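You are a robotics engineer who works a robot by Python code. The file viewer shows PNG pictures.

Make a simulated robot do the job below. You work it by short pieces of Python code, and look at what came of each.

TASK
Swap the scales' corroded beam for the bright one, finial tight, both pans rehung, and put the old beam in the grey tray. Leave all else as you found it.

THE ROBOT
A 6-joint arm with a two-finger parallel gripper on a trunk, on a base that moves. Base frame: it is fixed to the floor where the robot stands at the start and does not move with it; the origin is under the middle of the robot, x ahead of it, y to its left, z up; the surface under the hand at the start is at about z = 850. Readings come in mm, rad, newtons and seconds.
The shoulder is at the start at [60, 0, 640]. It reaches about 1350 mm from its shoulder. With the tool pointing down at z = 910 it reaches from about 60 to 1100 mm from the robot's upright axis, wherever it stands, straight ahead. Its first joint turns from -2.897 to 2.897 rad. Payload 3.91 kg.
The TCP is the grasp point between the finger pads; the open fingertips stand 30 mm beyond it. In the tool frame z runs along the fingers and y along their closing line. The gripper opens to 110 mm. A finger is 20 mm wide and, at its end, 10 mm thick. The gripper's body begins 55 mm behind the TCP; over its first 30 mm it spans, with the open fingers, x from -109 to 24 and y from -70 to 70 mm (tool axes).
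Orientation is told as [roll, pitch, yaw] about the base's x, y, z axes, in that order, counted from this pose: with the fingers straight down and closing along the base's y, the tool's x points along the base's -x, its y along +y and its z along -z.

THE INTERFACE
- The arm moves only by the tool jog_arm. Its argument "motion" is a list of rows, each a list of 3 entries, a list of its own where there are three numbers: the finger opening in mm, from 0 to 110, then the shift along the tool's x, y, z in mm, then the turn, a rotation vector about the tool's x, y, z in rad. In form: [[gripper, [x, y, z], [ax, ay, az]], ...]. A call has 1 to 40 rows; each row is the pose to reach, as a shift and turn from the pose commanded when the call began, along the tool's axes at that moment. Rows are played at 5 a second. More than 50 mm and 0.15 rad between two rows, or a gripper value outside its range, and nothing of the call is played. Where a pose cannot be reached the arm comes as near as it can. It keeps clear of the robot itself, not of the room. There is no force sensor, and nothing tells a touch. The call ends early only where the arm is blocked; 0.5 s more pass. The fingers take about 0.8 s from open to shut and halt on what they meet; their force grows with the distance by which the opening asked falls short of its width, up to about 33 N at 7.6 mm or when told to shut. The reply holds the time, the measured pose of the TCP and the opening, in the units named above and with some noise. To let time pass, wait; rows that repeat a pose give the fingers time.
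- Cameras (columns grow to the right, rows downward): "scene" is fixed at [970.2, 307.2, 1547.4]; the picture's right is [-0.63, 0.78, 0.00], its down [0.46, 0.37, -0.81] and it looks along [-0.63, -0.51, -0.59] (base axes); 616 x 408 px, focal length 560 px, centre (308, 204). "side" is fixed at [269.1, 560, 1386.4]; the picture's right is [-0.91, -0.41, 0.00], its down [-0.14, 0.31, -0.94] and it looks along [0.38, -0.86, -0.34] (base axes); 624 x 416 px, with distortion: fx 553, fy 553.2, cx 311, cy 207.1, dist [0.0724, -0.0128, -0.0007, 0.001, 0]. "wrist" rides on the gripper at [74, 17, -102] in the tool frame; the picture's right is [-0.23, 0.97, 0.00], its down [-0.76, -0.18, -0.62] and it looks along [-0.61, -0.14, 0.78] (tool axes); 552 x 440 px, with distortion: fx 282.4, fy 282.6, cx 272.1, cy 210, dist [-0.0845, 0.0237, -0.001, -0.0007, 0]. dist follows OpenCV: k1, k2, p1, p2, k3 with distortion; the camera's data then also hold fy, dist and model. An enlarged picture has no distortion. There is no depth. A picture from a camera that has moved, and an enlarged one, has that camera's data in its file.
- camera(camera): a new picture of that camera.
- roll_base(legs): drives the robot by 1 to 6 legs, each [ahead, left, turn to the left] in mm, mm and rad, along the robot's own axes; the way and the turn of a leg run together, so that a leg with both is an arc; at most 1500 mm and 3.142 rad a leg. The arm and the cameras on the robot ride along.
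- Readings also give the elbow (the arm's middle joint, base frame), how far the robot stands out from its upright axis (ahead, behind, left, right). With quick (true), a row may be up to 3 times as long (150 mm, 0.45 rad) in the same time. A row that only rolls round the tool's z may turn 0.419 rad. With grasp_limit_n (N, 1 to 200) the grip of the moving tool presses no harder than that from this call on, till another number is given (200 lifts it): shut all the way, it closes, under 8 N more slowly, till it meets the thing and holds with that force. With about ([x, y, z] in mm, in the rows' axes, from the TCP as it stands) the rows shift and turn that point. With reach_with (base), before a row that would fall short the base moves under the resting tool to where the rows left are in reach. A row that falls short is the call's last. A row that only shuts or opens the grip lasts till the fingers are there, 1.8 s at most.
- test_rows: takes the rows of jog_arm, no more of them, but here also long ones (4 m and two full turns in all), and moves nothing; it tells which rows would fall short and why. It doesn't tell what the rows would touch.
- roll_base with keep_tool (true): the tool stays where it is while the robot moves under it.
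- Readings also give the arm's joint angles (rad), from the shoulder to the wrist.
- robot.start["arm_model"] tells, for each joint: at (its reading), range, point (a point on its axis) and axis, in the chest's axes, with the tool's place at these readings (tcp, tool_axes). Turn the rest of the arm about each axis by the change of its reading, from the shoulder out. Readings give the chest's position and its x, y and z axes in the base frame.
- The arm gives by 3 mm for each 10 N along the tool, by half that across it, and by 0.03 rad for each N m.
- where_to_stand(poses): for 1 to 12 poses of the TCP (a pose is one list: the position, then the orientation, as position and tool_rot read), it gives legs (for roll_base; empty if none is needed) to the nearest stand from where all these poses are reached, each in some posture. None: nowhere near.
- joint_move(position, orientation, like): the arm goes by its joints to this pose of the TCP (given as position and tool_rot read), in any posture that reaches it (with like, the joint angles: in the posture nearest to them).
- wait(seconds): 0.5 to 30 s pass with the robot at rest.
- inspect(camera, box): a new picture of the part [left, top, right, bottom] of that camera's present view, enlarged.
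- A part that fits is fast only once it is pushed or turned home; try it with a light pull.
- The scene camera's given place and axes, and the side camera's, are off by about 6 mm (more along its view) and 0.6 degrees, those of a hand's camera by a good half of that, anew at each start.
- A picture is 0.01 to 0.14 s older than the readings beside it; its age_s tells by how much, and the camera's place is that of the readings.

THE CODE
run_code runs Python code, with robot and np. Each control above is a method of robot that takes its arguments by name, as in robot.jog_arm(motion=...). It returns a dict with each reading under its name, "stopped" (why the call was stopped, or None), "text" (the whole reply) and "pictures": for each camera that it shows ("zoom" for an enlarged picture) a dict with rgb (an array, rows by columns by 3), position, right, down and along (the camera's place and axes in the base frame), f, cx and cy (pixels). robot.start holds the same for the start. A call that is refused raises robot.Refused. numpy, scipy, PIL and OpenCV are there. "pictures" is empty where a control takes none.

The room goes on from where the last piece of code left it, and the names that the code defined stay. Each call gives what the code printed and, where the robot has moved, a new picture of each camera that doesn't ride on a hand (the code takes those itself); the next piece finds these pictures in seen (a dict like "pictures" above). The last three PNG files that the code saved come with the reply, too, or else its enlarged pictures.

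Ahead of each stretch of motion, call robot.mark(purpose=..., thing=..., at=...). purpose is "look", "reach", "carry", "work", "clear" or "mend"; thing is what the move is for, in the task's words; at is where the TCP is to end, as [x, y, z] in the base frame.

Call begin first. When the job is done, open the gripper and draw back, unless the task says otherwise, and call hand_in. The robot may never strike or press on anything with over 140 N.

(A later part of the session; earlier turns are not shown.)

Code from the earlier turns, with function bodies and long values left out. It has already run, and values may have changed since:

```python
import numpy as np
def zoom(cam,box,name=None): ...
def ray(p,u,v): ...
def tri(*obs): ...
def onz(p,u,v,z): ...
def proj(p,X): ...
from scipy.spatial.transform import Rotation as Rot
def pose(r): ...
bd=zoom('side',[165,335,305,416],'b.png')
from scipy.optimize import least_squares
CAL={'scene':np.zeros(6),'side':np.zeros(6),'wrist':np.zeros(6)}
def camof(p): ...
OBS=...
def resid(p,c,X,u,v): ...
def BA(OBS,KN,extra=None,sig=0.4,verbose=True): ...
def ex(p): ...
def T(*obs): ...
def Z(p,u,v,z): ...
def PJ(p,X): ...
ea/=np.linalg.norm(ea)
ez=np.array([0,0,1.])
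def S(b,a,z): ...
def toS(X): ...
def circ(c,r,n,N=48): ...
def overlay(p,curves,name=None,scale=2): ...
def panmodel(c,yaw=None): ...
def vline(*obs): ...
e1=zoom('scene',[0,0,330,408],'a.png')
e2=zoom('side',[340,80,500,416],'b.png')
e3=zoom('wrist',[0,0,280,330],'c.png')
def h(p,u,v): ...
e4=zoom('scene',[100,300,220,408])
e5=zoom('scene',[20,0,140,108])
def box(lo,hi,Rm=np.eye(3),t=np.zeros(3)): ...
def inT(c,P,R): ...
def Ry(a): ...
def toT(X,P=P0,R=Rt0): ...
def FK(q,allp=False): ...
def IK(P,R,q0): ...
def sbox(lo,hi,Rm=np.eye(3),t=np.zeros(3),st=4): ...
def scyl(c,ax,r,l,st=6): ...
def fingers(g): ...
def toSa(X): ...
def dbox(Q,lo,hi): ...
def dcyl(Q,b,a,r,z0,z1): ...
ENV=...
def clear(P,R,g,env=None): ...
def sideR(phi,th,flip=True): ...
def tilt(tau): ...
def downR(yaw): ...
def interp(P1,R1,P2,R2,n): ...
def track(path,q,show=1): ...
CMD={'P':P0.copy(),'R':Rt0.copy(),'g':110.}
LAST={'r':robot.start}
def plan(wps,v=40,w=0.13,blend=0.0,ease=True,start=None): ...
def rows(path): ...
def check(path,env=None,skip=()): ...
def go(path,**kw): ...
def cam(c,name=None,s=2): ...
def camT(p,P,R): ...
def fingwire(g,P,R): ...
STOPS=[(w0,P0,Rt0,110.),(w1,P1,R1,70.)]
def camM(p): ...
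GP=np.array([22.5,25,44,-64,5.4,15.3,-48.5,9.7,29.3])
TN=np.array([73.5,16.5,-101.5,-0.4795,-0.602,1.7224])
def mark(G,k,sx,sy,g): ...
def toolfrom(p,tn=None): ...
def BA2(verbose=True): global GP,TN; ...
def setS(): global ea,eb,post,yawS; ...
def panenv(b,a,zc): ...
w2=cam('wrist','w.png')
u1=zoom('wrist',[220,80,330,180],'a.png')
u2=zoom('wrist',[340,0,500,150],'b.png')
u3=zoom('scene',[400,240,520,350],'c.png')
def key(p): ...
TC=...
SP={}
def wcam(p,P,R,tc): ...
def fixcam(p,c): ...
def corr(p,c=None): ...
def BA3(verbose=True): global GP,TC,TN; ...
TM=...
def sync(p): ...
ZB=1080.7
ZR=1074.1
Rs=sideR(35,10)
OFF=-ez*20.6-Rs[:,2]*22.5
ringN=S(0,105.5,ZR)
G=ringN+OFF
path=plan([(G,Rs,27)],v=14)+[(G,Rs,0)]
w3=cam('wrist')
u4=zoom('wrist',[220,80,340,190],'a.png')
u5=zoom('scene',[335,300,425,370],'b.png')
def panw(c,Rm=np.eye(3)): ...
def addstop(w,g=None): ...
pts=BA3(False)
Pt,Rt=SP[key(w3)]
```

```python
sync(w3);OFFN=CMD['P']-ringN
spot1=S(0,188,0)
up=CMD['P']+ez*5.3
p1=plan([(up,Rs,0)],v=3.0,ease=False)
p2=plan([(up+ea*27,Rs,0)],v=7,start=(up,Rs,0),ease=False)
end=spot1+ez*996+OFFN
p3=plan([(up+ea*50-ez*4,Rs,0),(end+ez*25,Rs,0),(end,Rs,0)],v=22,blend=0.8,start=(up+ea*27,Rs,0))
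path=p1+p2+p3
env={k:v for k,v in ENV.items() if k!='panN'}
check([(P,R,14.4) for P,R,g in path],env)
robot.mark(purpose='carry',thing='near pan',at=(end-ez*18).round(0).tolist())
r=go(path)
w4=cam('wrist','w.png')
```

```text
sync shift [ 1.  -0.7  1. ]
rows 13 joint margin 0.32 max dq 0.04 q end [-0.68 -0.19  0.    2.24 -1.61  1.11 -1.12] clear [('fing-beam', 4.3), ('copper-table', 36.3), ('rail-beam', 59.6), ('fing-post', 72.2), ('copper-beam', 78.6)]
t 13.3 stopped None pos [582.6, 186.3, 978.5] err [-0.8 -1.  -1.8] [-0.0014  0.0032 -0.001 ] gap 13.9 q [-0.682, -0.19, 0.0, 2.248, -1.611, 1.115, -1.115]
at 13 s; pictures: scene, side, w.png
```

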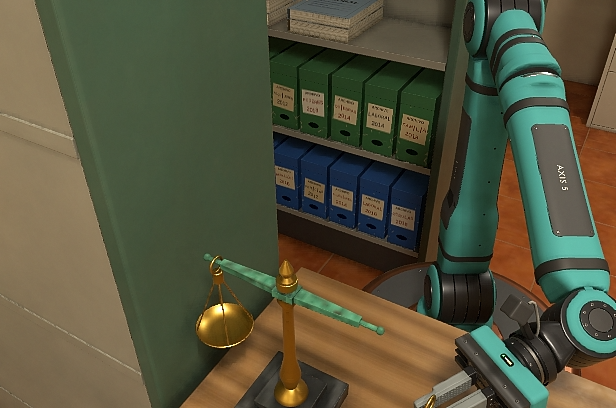

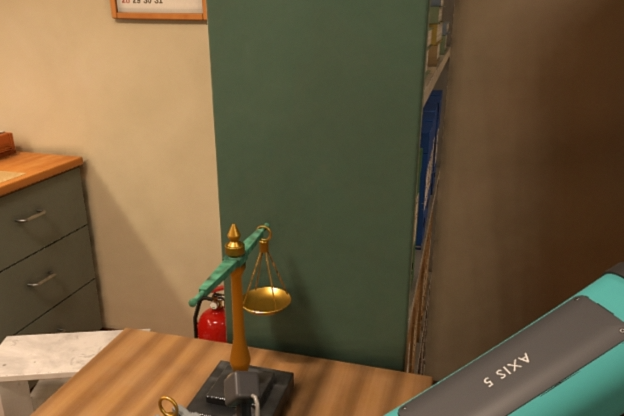

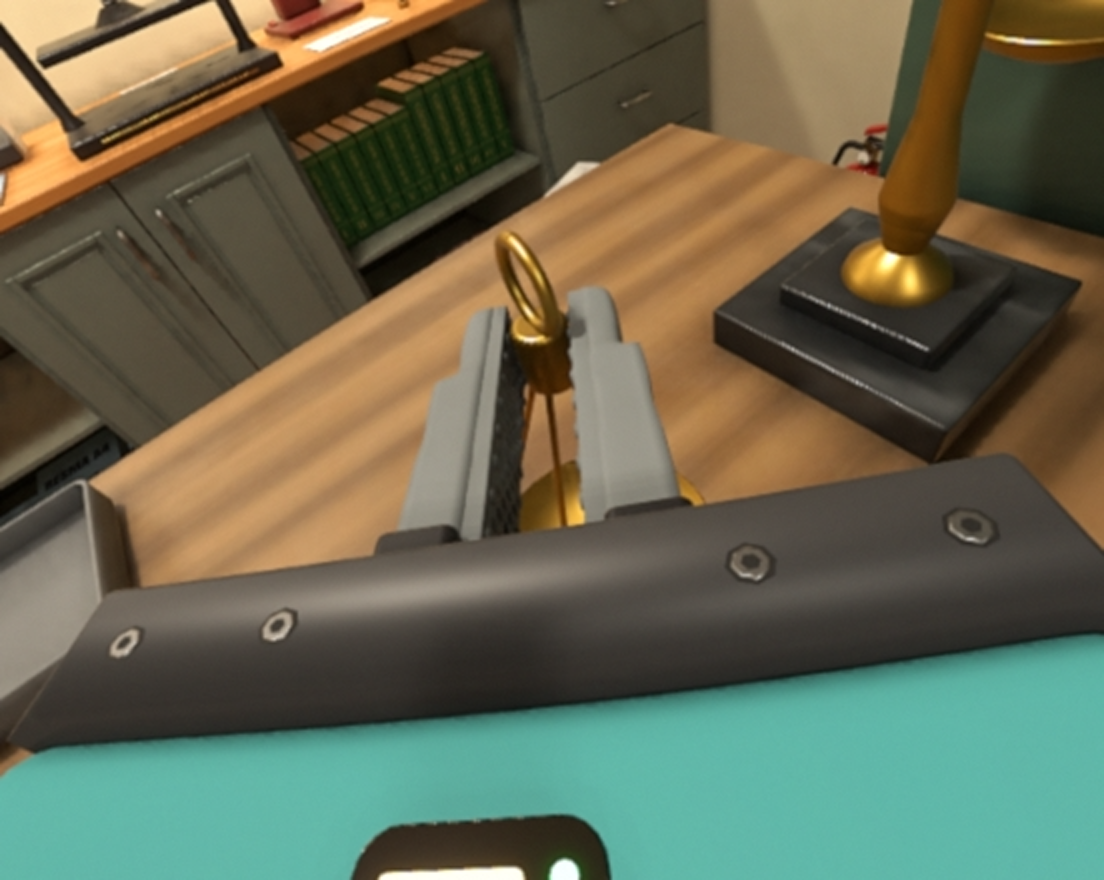

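```python
addstop(w4)
u6=zoom('wrist',[470,0,552,60]);u7=zoom('wrist',[215,105,365,275]);u8=zoom('wrist',[345,90,552,240],'c.png')
def dish(c,Rm=np.eye(3),D=14,r0=12):
    u=Rm@ez;return [circ(c-u*111.4,39.5,u),circ(c-u*(111.4+D),r0,u),circ(c-u*(111.4+D*0.7),25,u)]
overlay(u6,dish(S(0,-104.3,ZR)),'a.png');
overlay(u7,panw(toolfrom(w4)[0]-OFFN),'b.png');
```

```text
at 13 s; pictures: c.png, a.png, b.png
```

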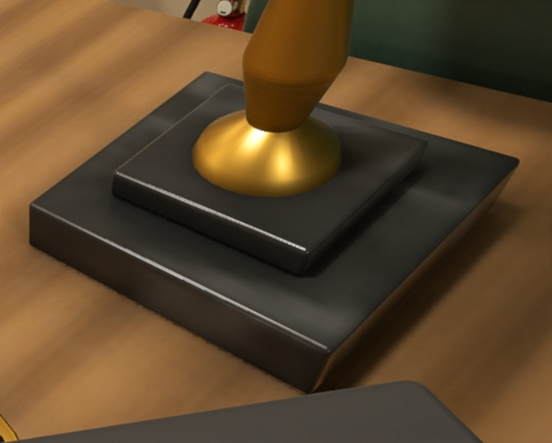

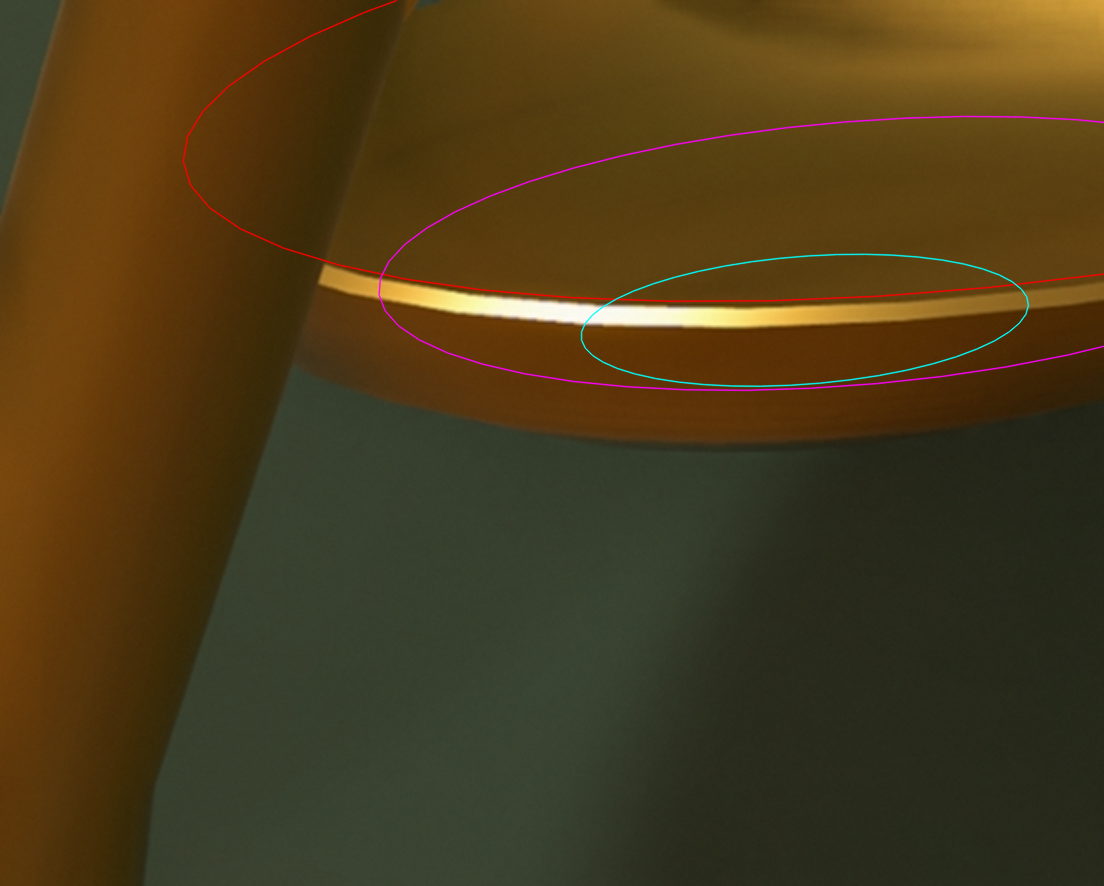

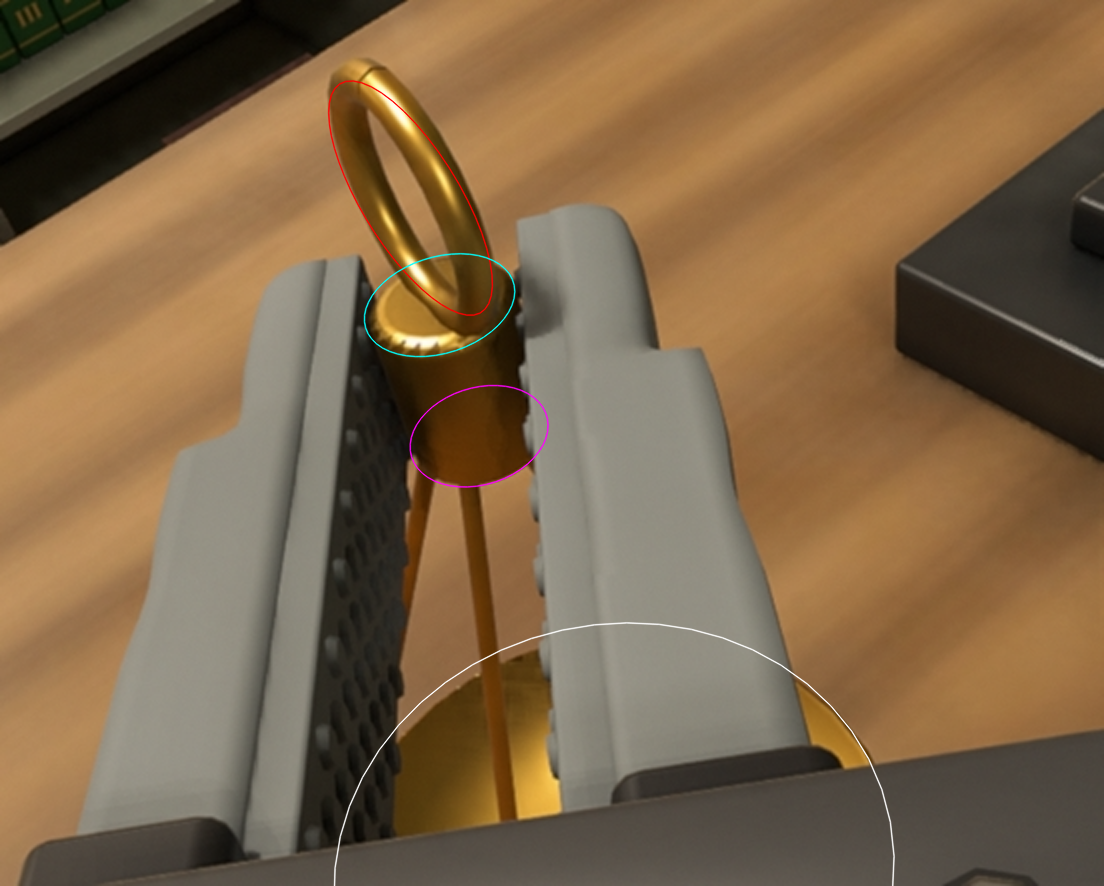

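```python
OBS['lo_nm'].append((u8,519,159));OBS['lo_fp'].append((u8,30,204));OBS['up_np'].append((u8,307,251));OBS['up_nm'].append((u8,426,142))
pts=BA3(False);setS()
print('foot bottom',T((u8,30,246),(bd,90,413)) if False else Z(u8,30,246,851.5),pts['lo_fp'],Z(u8,311,392,851.5))
sync(w4)
dn=spot1+ez*978.6+OFFN;print(dn-CMD['P'])
path=plan([(dn,Rs,0)],v=6)
r=go(path)
w5=cam('wrist');u9=zoom('wrist',[215,105,365,275])
overlay(u9,panw(toolfrom(w5)[0]-OFFN),'b.png');
```

```text
post [ 630.3   -8.  1080.5] yaw 8.52
foot bottom [677.6  59.9 851.5] [679.54017707  58.53377854 873.57144183] [562.4  40.3 851.5]
sync shift [-0.8 -1.2 -1.7]
[  0.84374776   1.24248033 -15.68402159]
t 14.7 stopped None pos [583.4, 190.5, 962.2] err [ 0.   3.2 -0.7] [-0.0013  0.0021 -0.002 ] gap 13.9 q [-0.686, -0.176, 0.0, 2.265, -1.625, 1.121, -1.077]
at 15 s; pictures: scene, side, b.png
```

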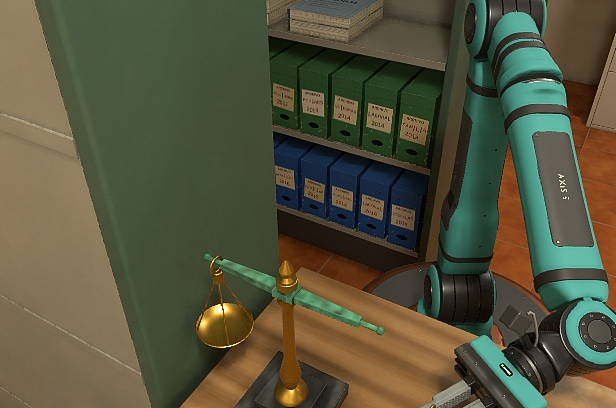

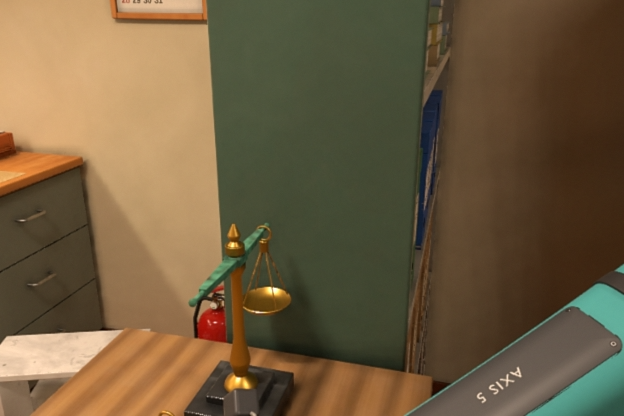

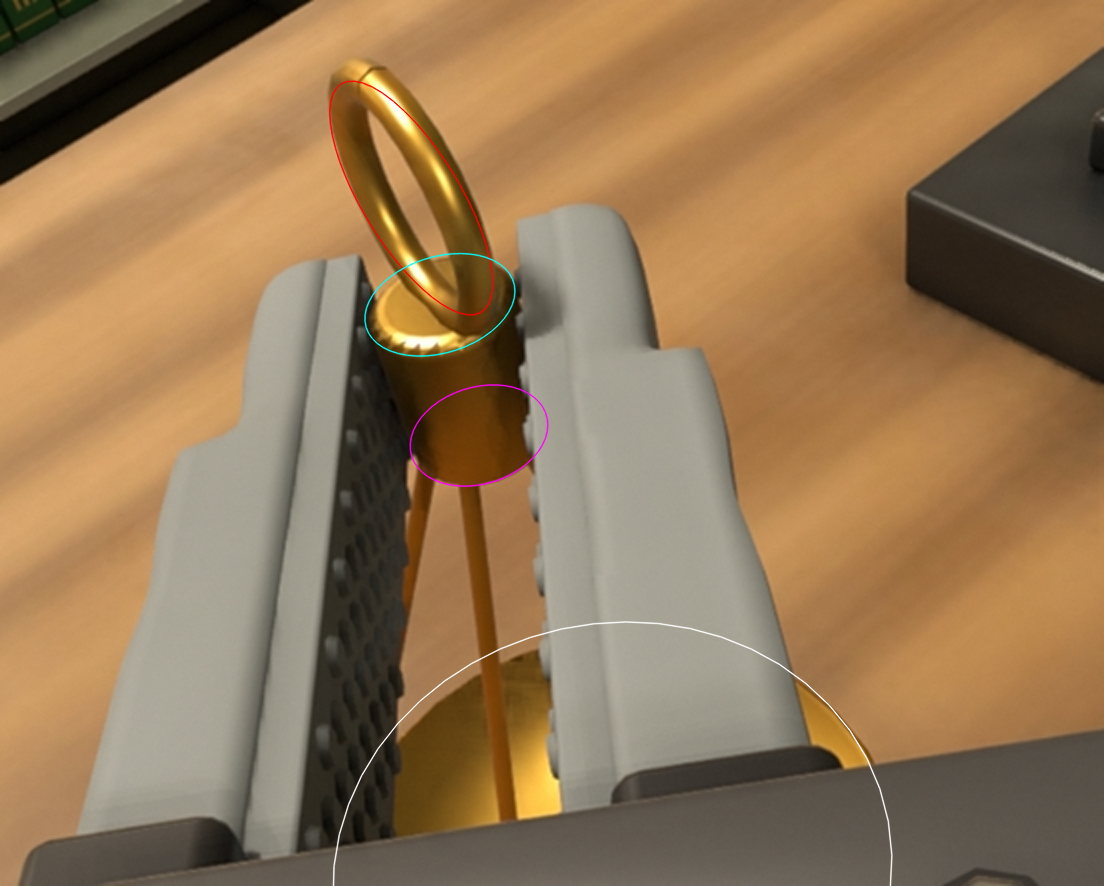

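```python
TZ=850.2
Pd=CMD['P']-ez*1.3
r=go([(Pd,Rs,0),(Pd,Rs,0),(Pd,Rs,30)])
w6=cam('wrist');u10=zoom('wrist',[215,105,365,275])
overlay(u10,panw(toolfrom(w6)[0]-OFFN),'b.png');
print(toolfrom(w5)[0],toolfrom(w6)[0])
```

```text
t 15.5 stopped None pos [583.6, 190.5, 961.8] err [0.2 3.2 0.2] [ 0.0036 -0.005  -0.0007] gap 30.0 q [-0.686, -0.175, 0.0, 2.267, -1.63, 1.121, -1.065]
[584.82126252 189.60805424 963.51173069] [584.68963507 189.59388879 962.66818293]
at 16 s; pictures: scene, side, b.png
```

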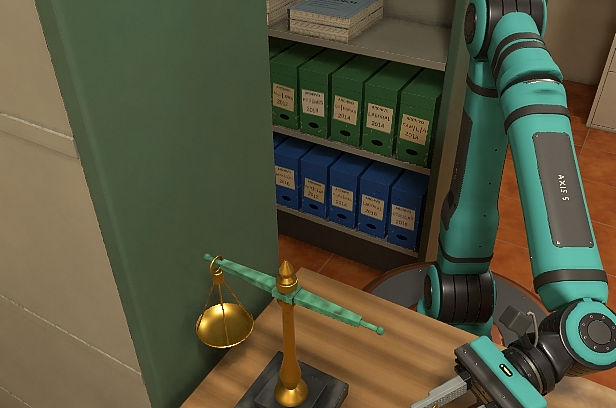

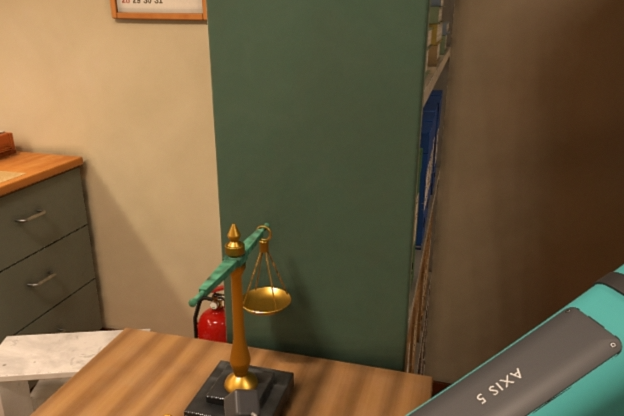

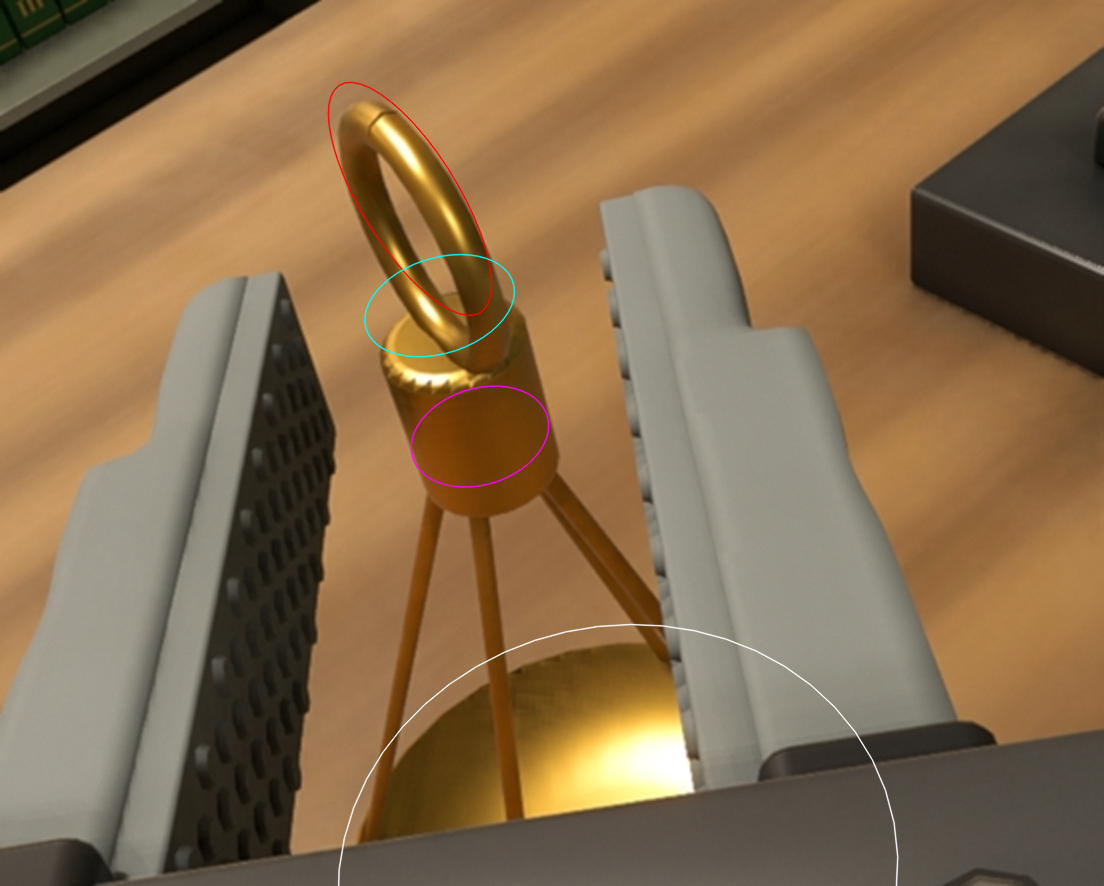

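```python
CMD['P']=CMD['P']+[0.5,1.7,0.6]
ENV['panN']=panenv(-1,191,976.5);ENV['panF']=panenv(0,-104.3,ZR)
ringF=S(0,-104.3,ZR);OFF=-ez*21.3-Rs[:,2]*23
GF=ringF+OFF;preF=GF-Rs[:,2]*28
A=CMD['P']-Rs[:,2]*42+ez*6
sA=toS(A);sF=toS(preF);print(sA,sF)
path=plan([(A,Rs,30),(S(-82,150,1030),Rs,30),(S(-85,-25,1066),Rs,30),(preF,Rs,27)],v=32,blend=0.8);check(path)
print(robot.test_rows(motion=rows(path))['text'])
```

```text
[-50.6 225.5 975.5] [ -41.1  -75.5 1061.7]
rows 14 joint margin 0.27 max dq 0.09 q end [-0.   -0.38  0.    2.24 -1.75  0.47 -1.29] clear [('fing-panN', 7.8), ('fing-beam', 8.9), ('fing-panF', 12.2), ('copper-table', 24.6), ('fing-post', 31.5)]
every row is in reach
at 16 s; pictures: scene, side
```

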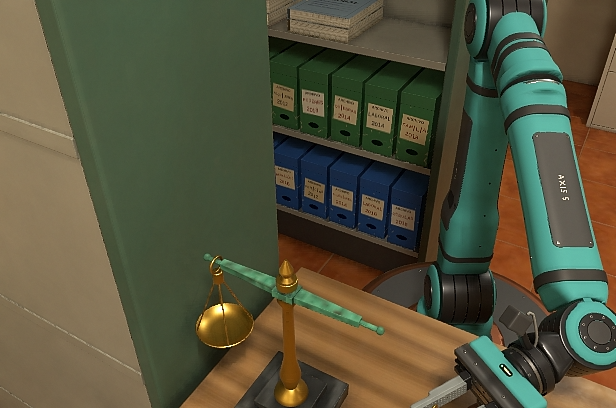

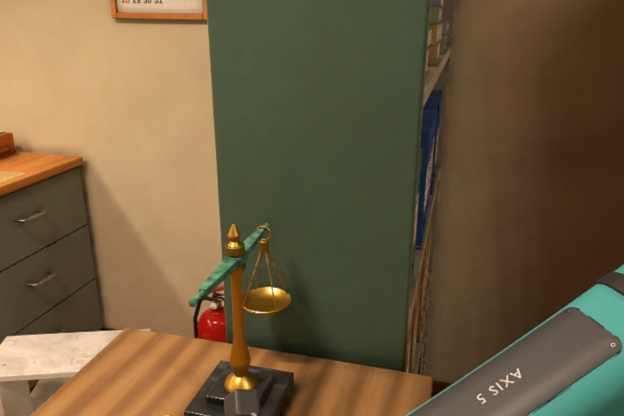

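```python
robot.mark(purpose='reach',thing='far pan',at=GF.round(0).tolist())
r=go(path)
w7=cam('wrist','w.png')
print(toolfrom(w7)[0]-CMD['P'])
u11=zoom('wrist',[215,60,345,190],'a.png');u12=zoom('scene',[190,235,290,335],'b.png')
```

```text
t 19.6 stopped None pos [602.0, -88.9, 1062.0] err [ 1.2 -0.1  0.3] [ 0.0044 -0.002   0.0034] gap 27.2 q [0.0, -0.386, 0.0, 2.238, -1.752, 0.459, -1.279]
[ 0.86450091 -1.35819784  1.15191492]
at 20 s; pictures: scene, side, w.png, a.png, b.png
```

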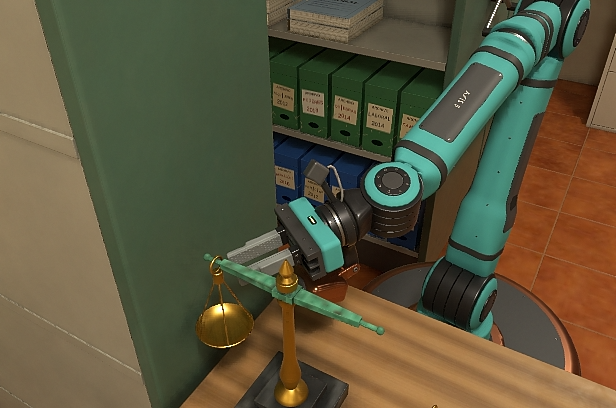

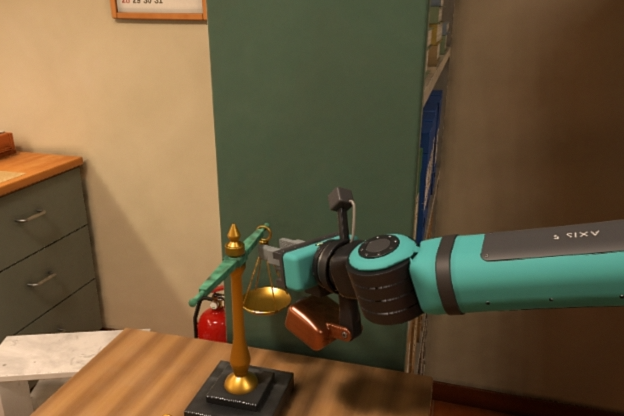

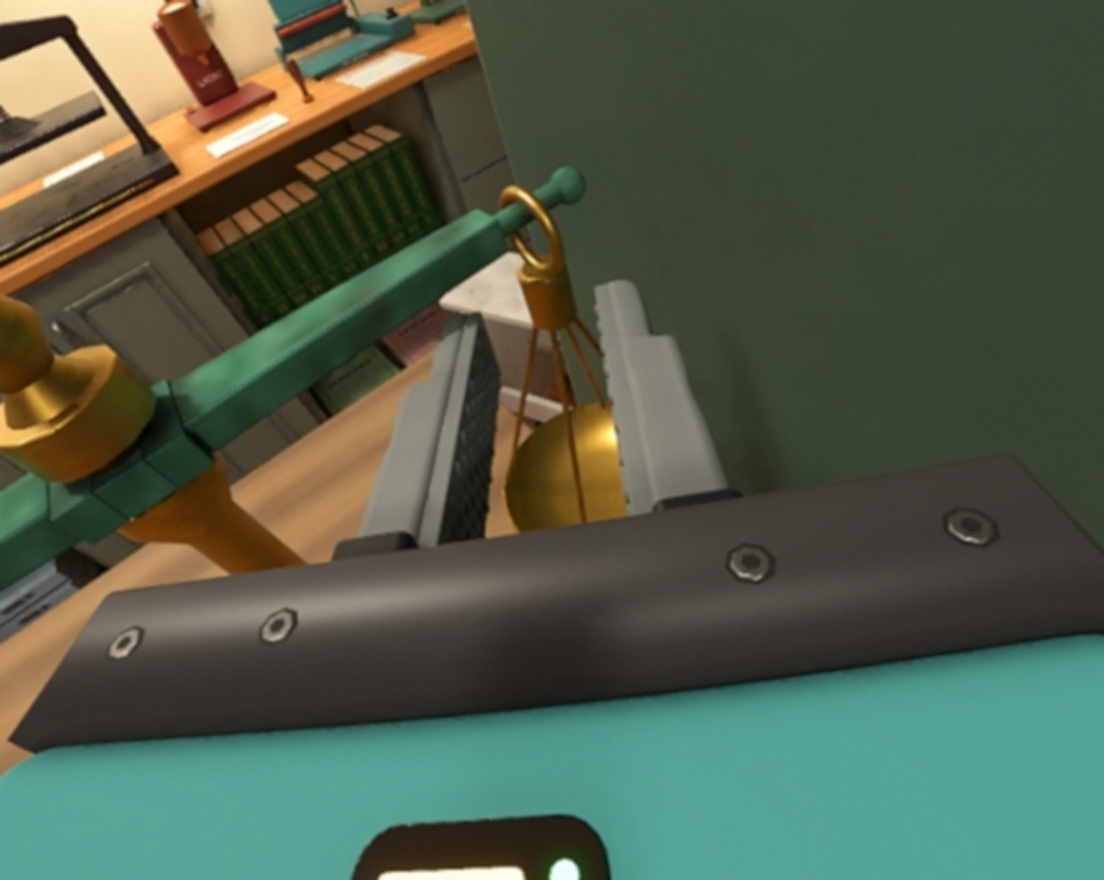

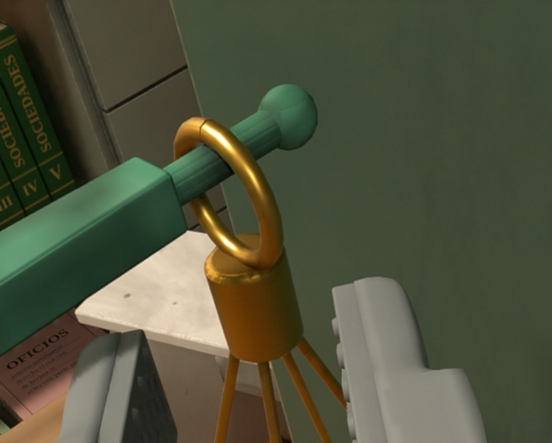

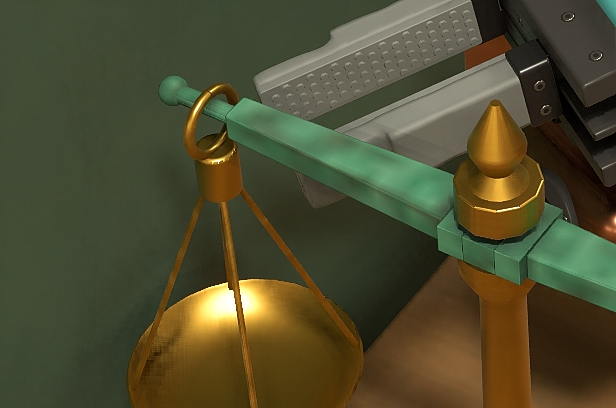

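```python
i7=addstop(w7,27.)
OBS['ballL']+=[(u11,288,117),(u12,172,91)]
TM+=[(i7,'f',1,-1,u12,540,86),(i7,'f',-1,-1,u12,546,110),(i7,'r1',1,-1,u12,567,17),(i7,'r2',1,-1,u12,597,56)]
pts=BA3(False);setS();print(pts['ballL'],pts['ballR'],SP[key(w7)][0]-CMD['P'])
for nm,o in dict(near=[h(e1,533,10),h(e1,557,530),h(e2,738,45),h(e2,695,715)],
   far_side_w7=[h(e2,240,200),h(e2,257,645),(u11,170,2),(u11,203,112),h(w7,466,3)],
   far_w2_w7=[(u2,209,205),(u2,186,380),(u11,170,2),(u11,203,112)],
   far_w4_w7=[h(w4,914,5),h(w4,884,165),(u11,170,2),(u11,203,112)],
   far_crease_w7=[(e5,205,20),(e5,315,400),(e4,222,20),(e4,315,380),(u11,170,2),(u11,203,112)]).items():
    x=vline(*o);print(nm,x.round(1),toS([*x,0]))
overlay(u11,panw(S(0,-104.3,ZR))+[pts['ballL']],'a.png');overlay(u12,panw(S(0,-104.3,ZR)),'b.png');
```

```text
post [ 630.6   -8.1 1080.3] yaw 8.56
[ 648.46820367 -126.91924372 1080.21900184] [ 612.69555106  110.73129625 1080.30123726] [ 0.54585343 -0.70849108  1.05873277]
near [ 442.5 -197.6] [-214.2 -159.4    0. ]
far_side_w7 [ 740.9 -146.3] [  88.5 -153.1    0. ]
far_w2_w7 [ 746.5 -148.3] [  93.7 -155.9    0. ]
far_w4_w7 [ 742.6 -146.9] [  90.1 -154.     0. ]
far_crease_w7 [ 746.  -148.1] [  93.2 -155.7    0. ]
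at 20 s; pictures: a.png, b.png
```

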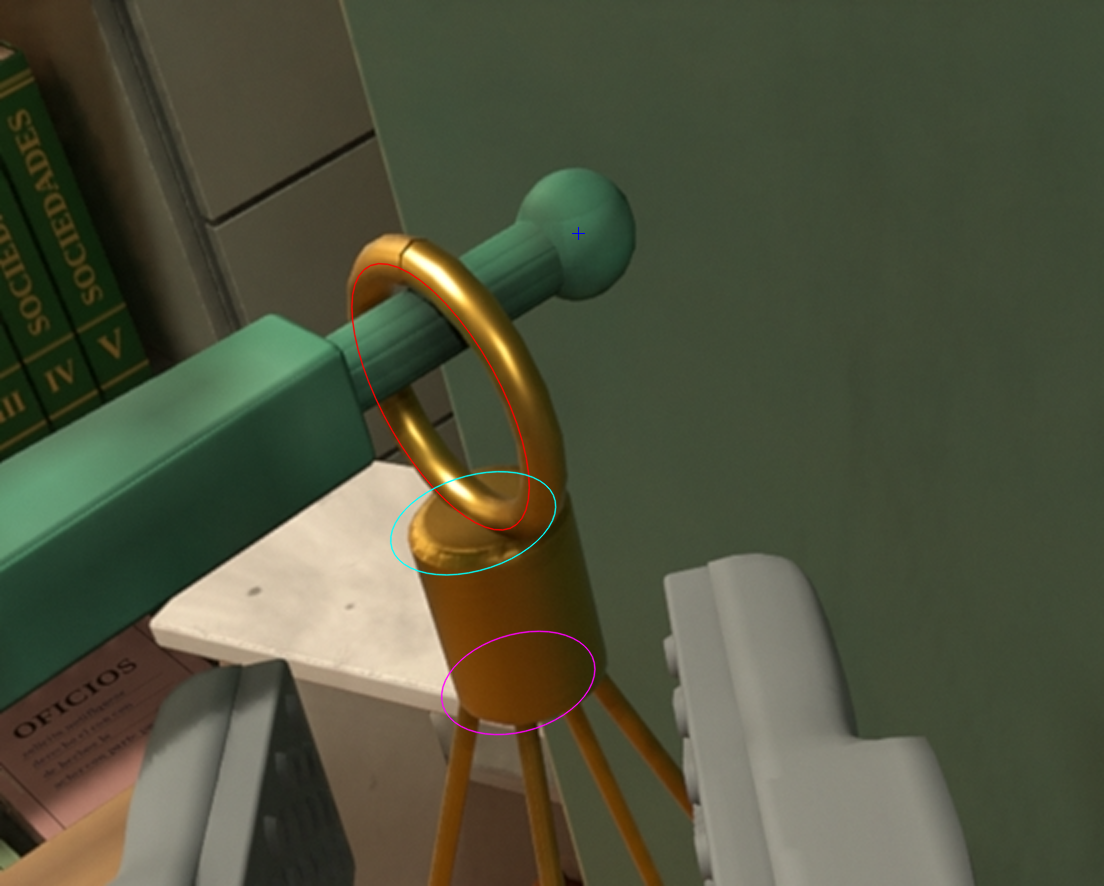

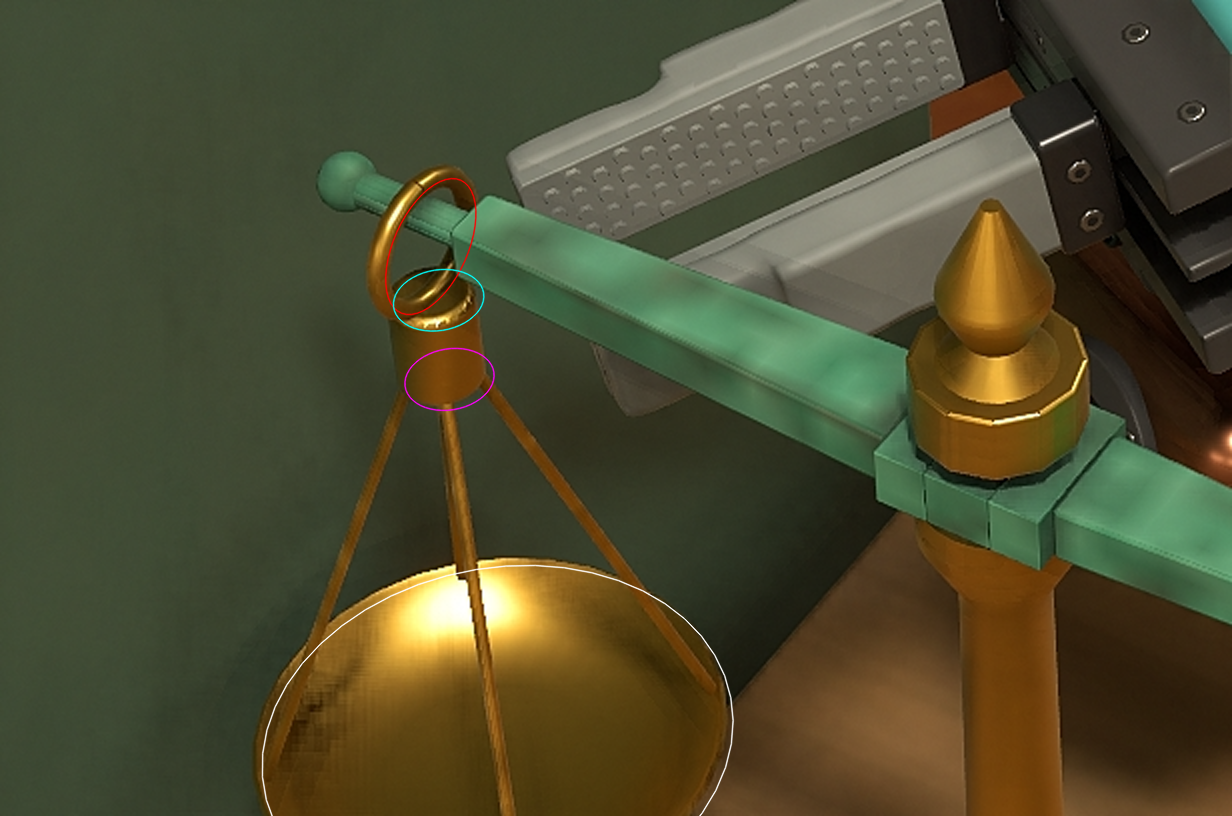

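```python
WALL=-153.5;ZB=1080.3;ZR=1073.8;AB=120.1
ENV['beam']=lambda Q:np.minimum.reduce([dbox(Q,(-9,-50,ZB-4.5),(9,50,ZB+4.5)),dbox(Q,(-6.5,-96,ZB-4.4),(6.5,96,ZB+4.4)),np.where(np.abs(Q[:,1])<AB,np.hypot(Q[:,0],Q[:,2]-ZB)-2.8,99),np.linalg.norm(Q-[0,AB,ZB],axis=1)-4.7,np.linalg.norm(Q-[0,-AB,ZB],axis=1)-4.7])
ringF=S(0,-105.7,ZR);GF=ringF+OFF
ENV['panF']=panenv(0,-105.7,ZR)
CMD['P']=CMD['P']+[0.3,-0.4,0.6]
path=plan([(GF,Rs,25)],v=12);check(path)
r=go(path+[(GF,Rs,0)],grasp_limit_n=25)
w8=cam('wrist');u13=zoom('wrist',[220,80,340,190]);u14=zoom('scene',[190,235,290,335])
overlay(u13,panw(ringF)+[pts['ballL']],'a.png');overlay(u14,panw(ringF),'b.png');print(toolfrom(w8)[0]-CMD['P'])
```

```text
rows 4 joint margin 0.34 max dq 0.03 q end [ 0.03 -0.33  0.    2.21 -1.82  0.44 -1.21] clear [('fing-panF', 5.2), ('fing-beam', 7.9), ('rail-beam', 19.4), ('rail-post', 20.8), ('fing-wall', 24.4)]
t 21.5 stopped None pos [624.6, -102.2, 1056.9] err [-1.4  0.3  0.4] [ 0.0021 -0.0042  0.0015] gap 13.3 q [0.033, -0.339, 0.0, 2.215, -1.829, 0.433, -1.206]
[-1.75340757  0.29170795  0.38661064]
at 22 s; pictures: scene, side, a.png, b.png
```

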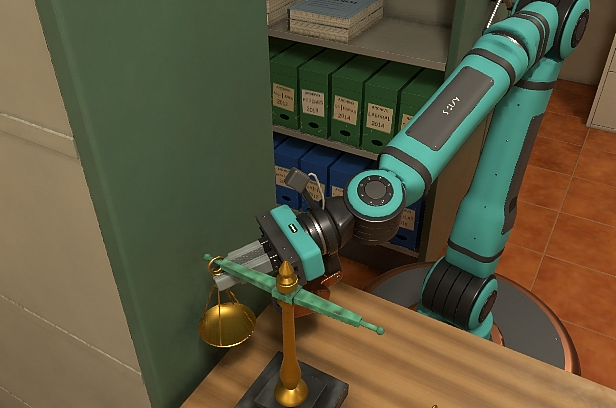

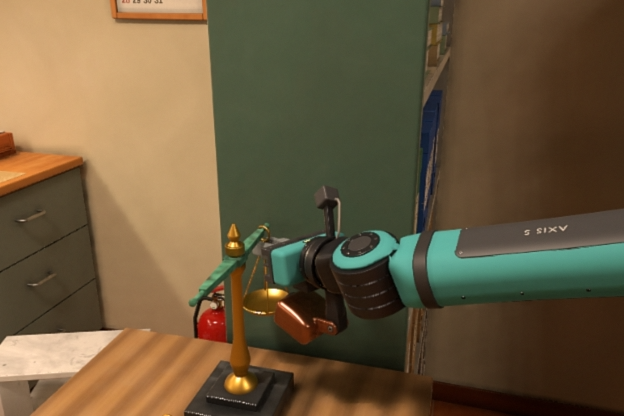

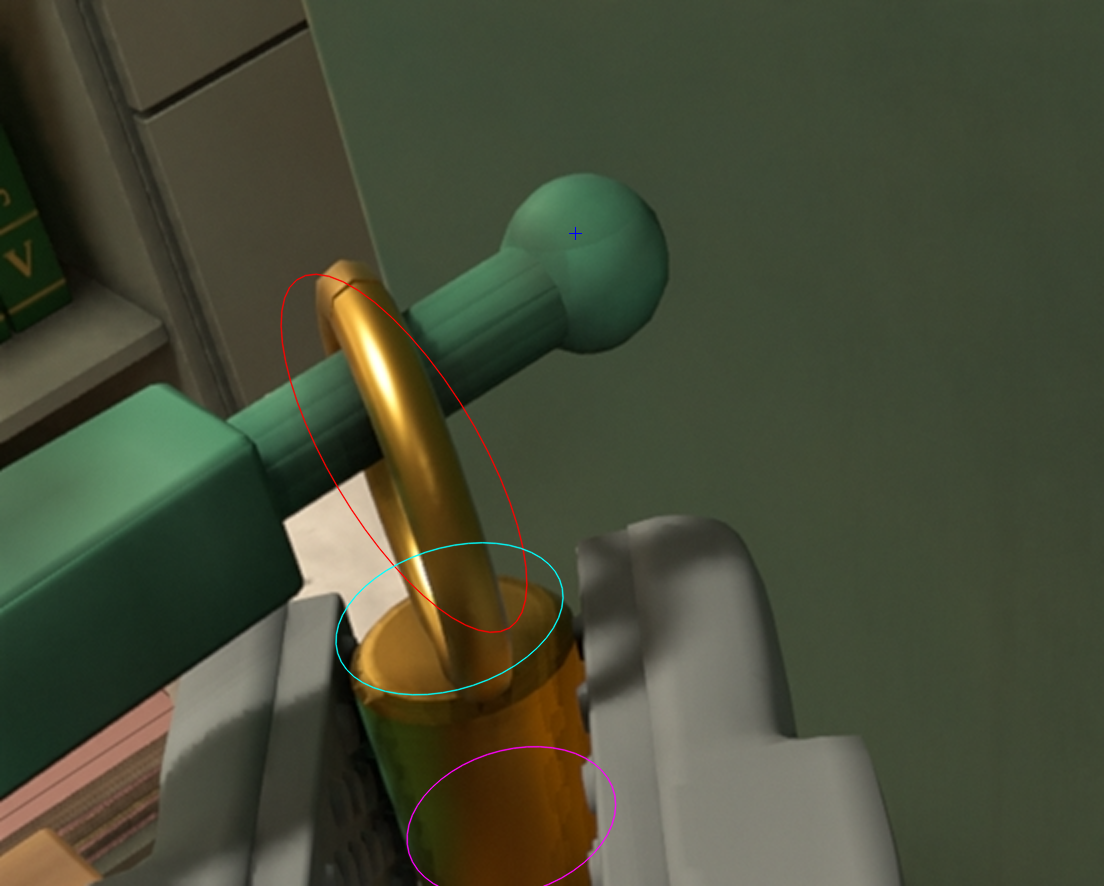

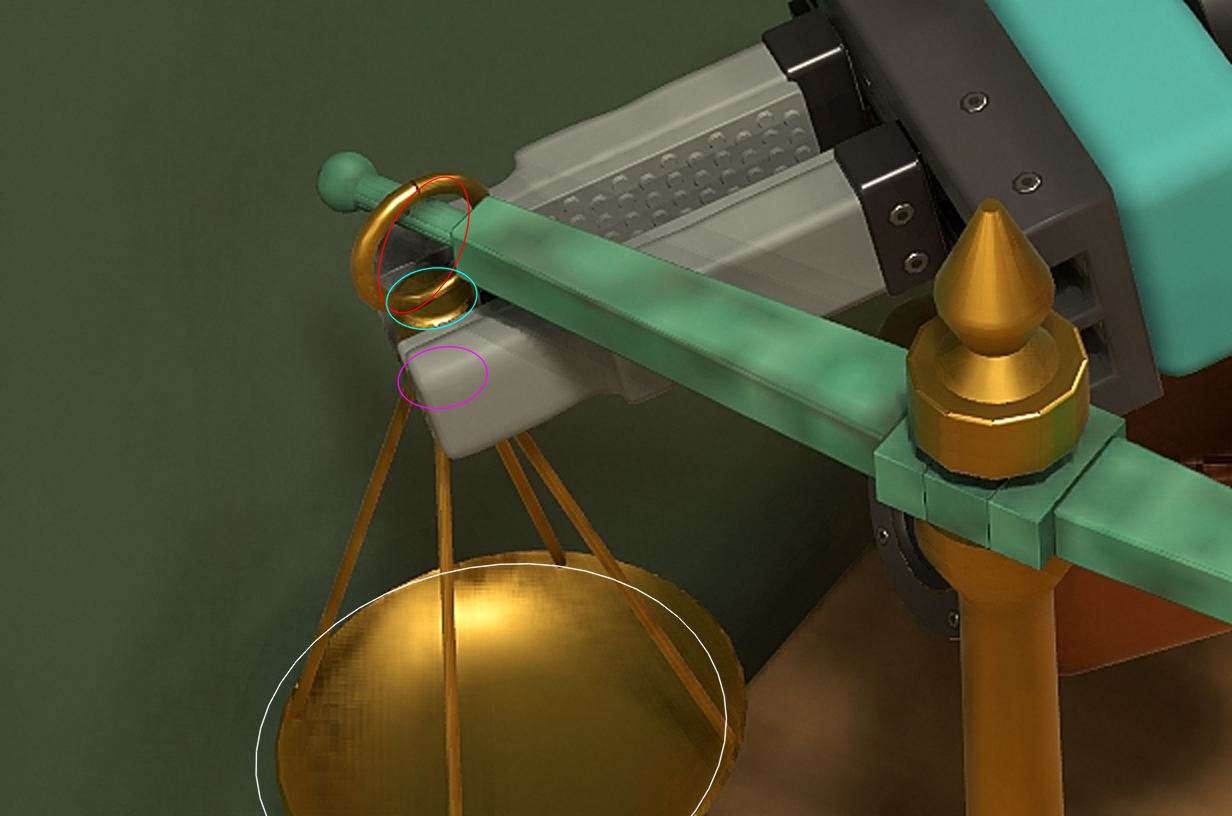

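```python
i8=addstop(w8,13.5)
OBS['ballL']+=[(u13,292,131)]
TM+=[(i8,'f',1,-1,*h(u14,901,214)),(i8,'f',-1,-1,*h(u14,916,262)),(i8,'r1',1,-1,*h(u14,974,102)),(i8,'r2',1,-1,*h(u14,1028,183))]
pts=BA3(False);setS();print(SP[key(w8)][0]-CMD['P'])
u15=zoom('side',[225,215,325,325]);u16=zoom('scene',[180,245,280,355]);u17=zoom('wrist',[215,105,365,275])
overlay(u15,[],'a.png');overlay(u16,[],'b.png');overlay(u17,[],'c.png');
```

```text
post [ 630.5   -8.1 1079.9] yaw 8.53
[-1.19216478  0.18908449  1.19277786]
at 22 s; pictures: a.png, b.png, c.png
```

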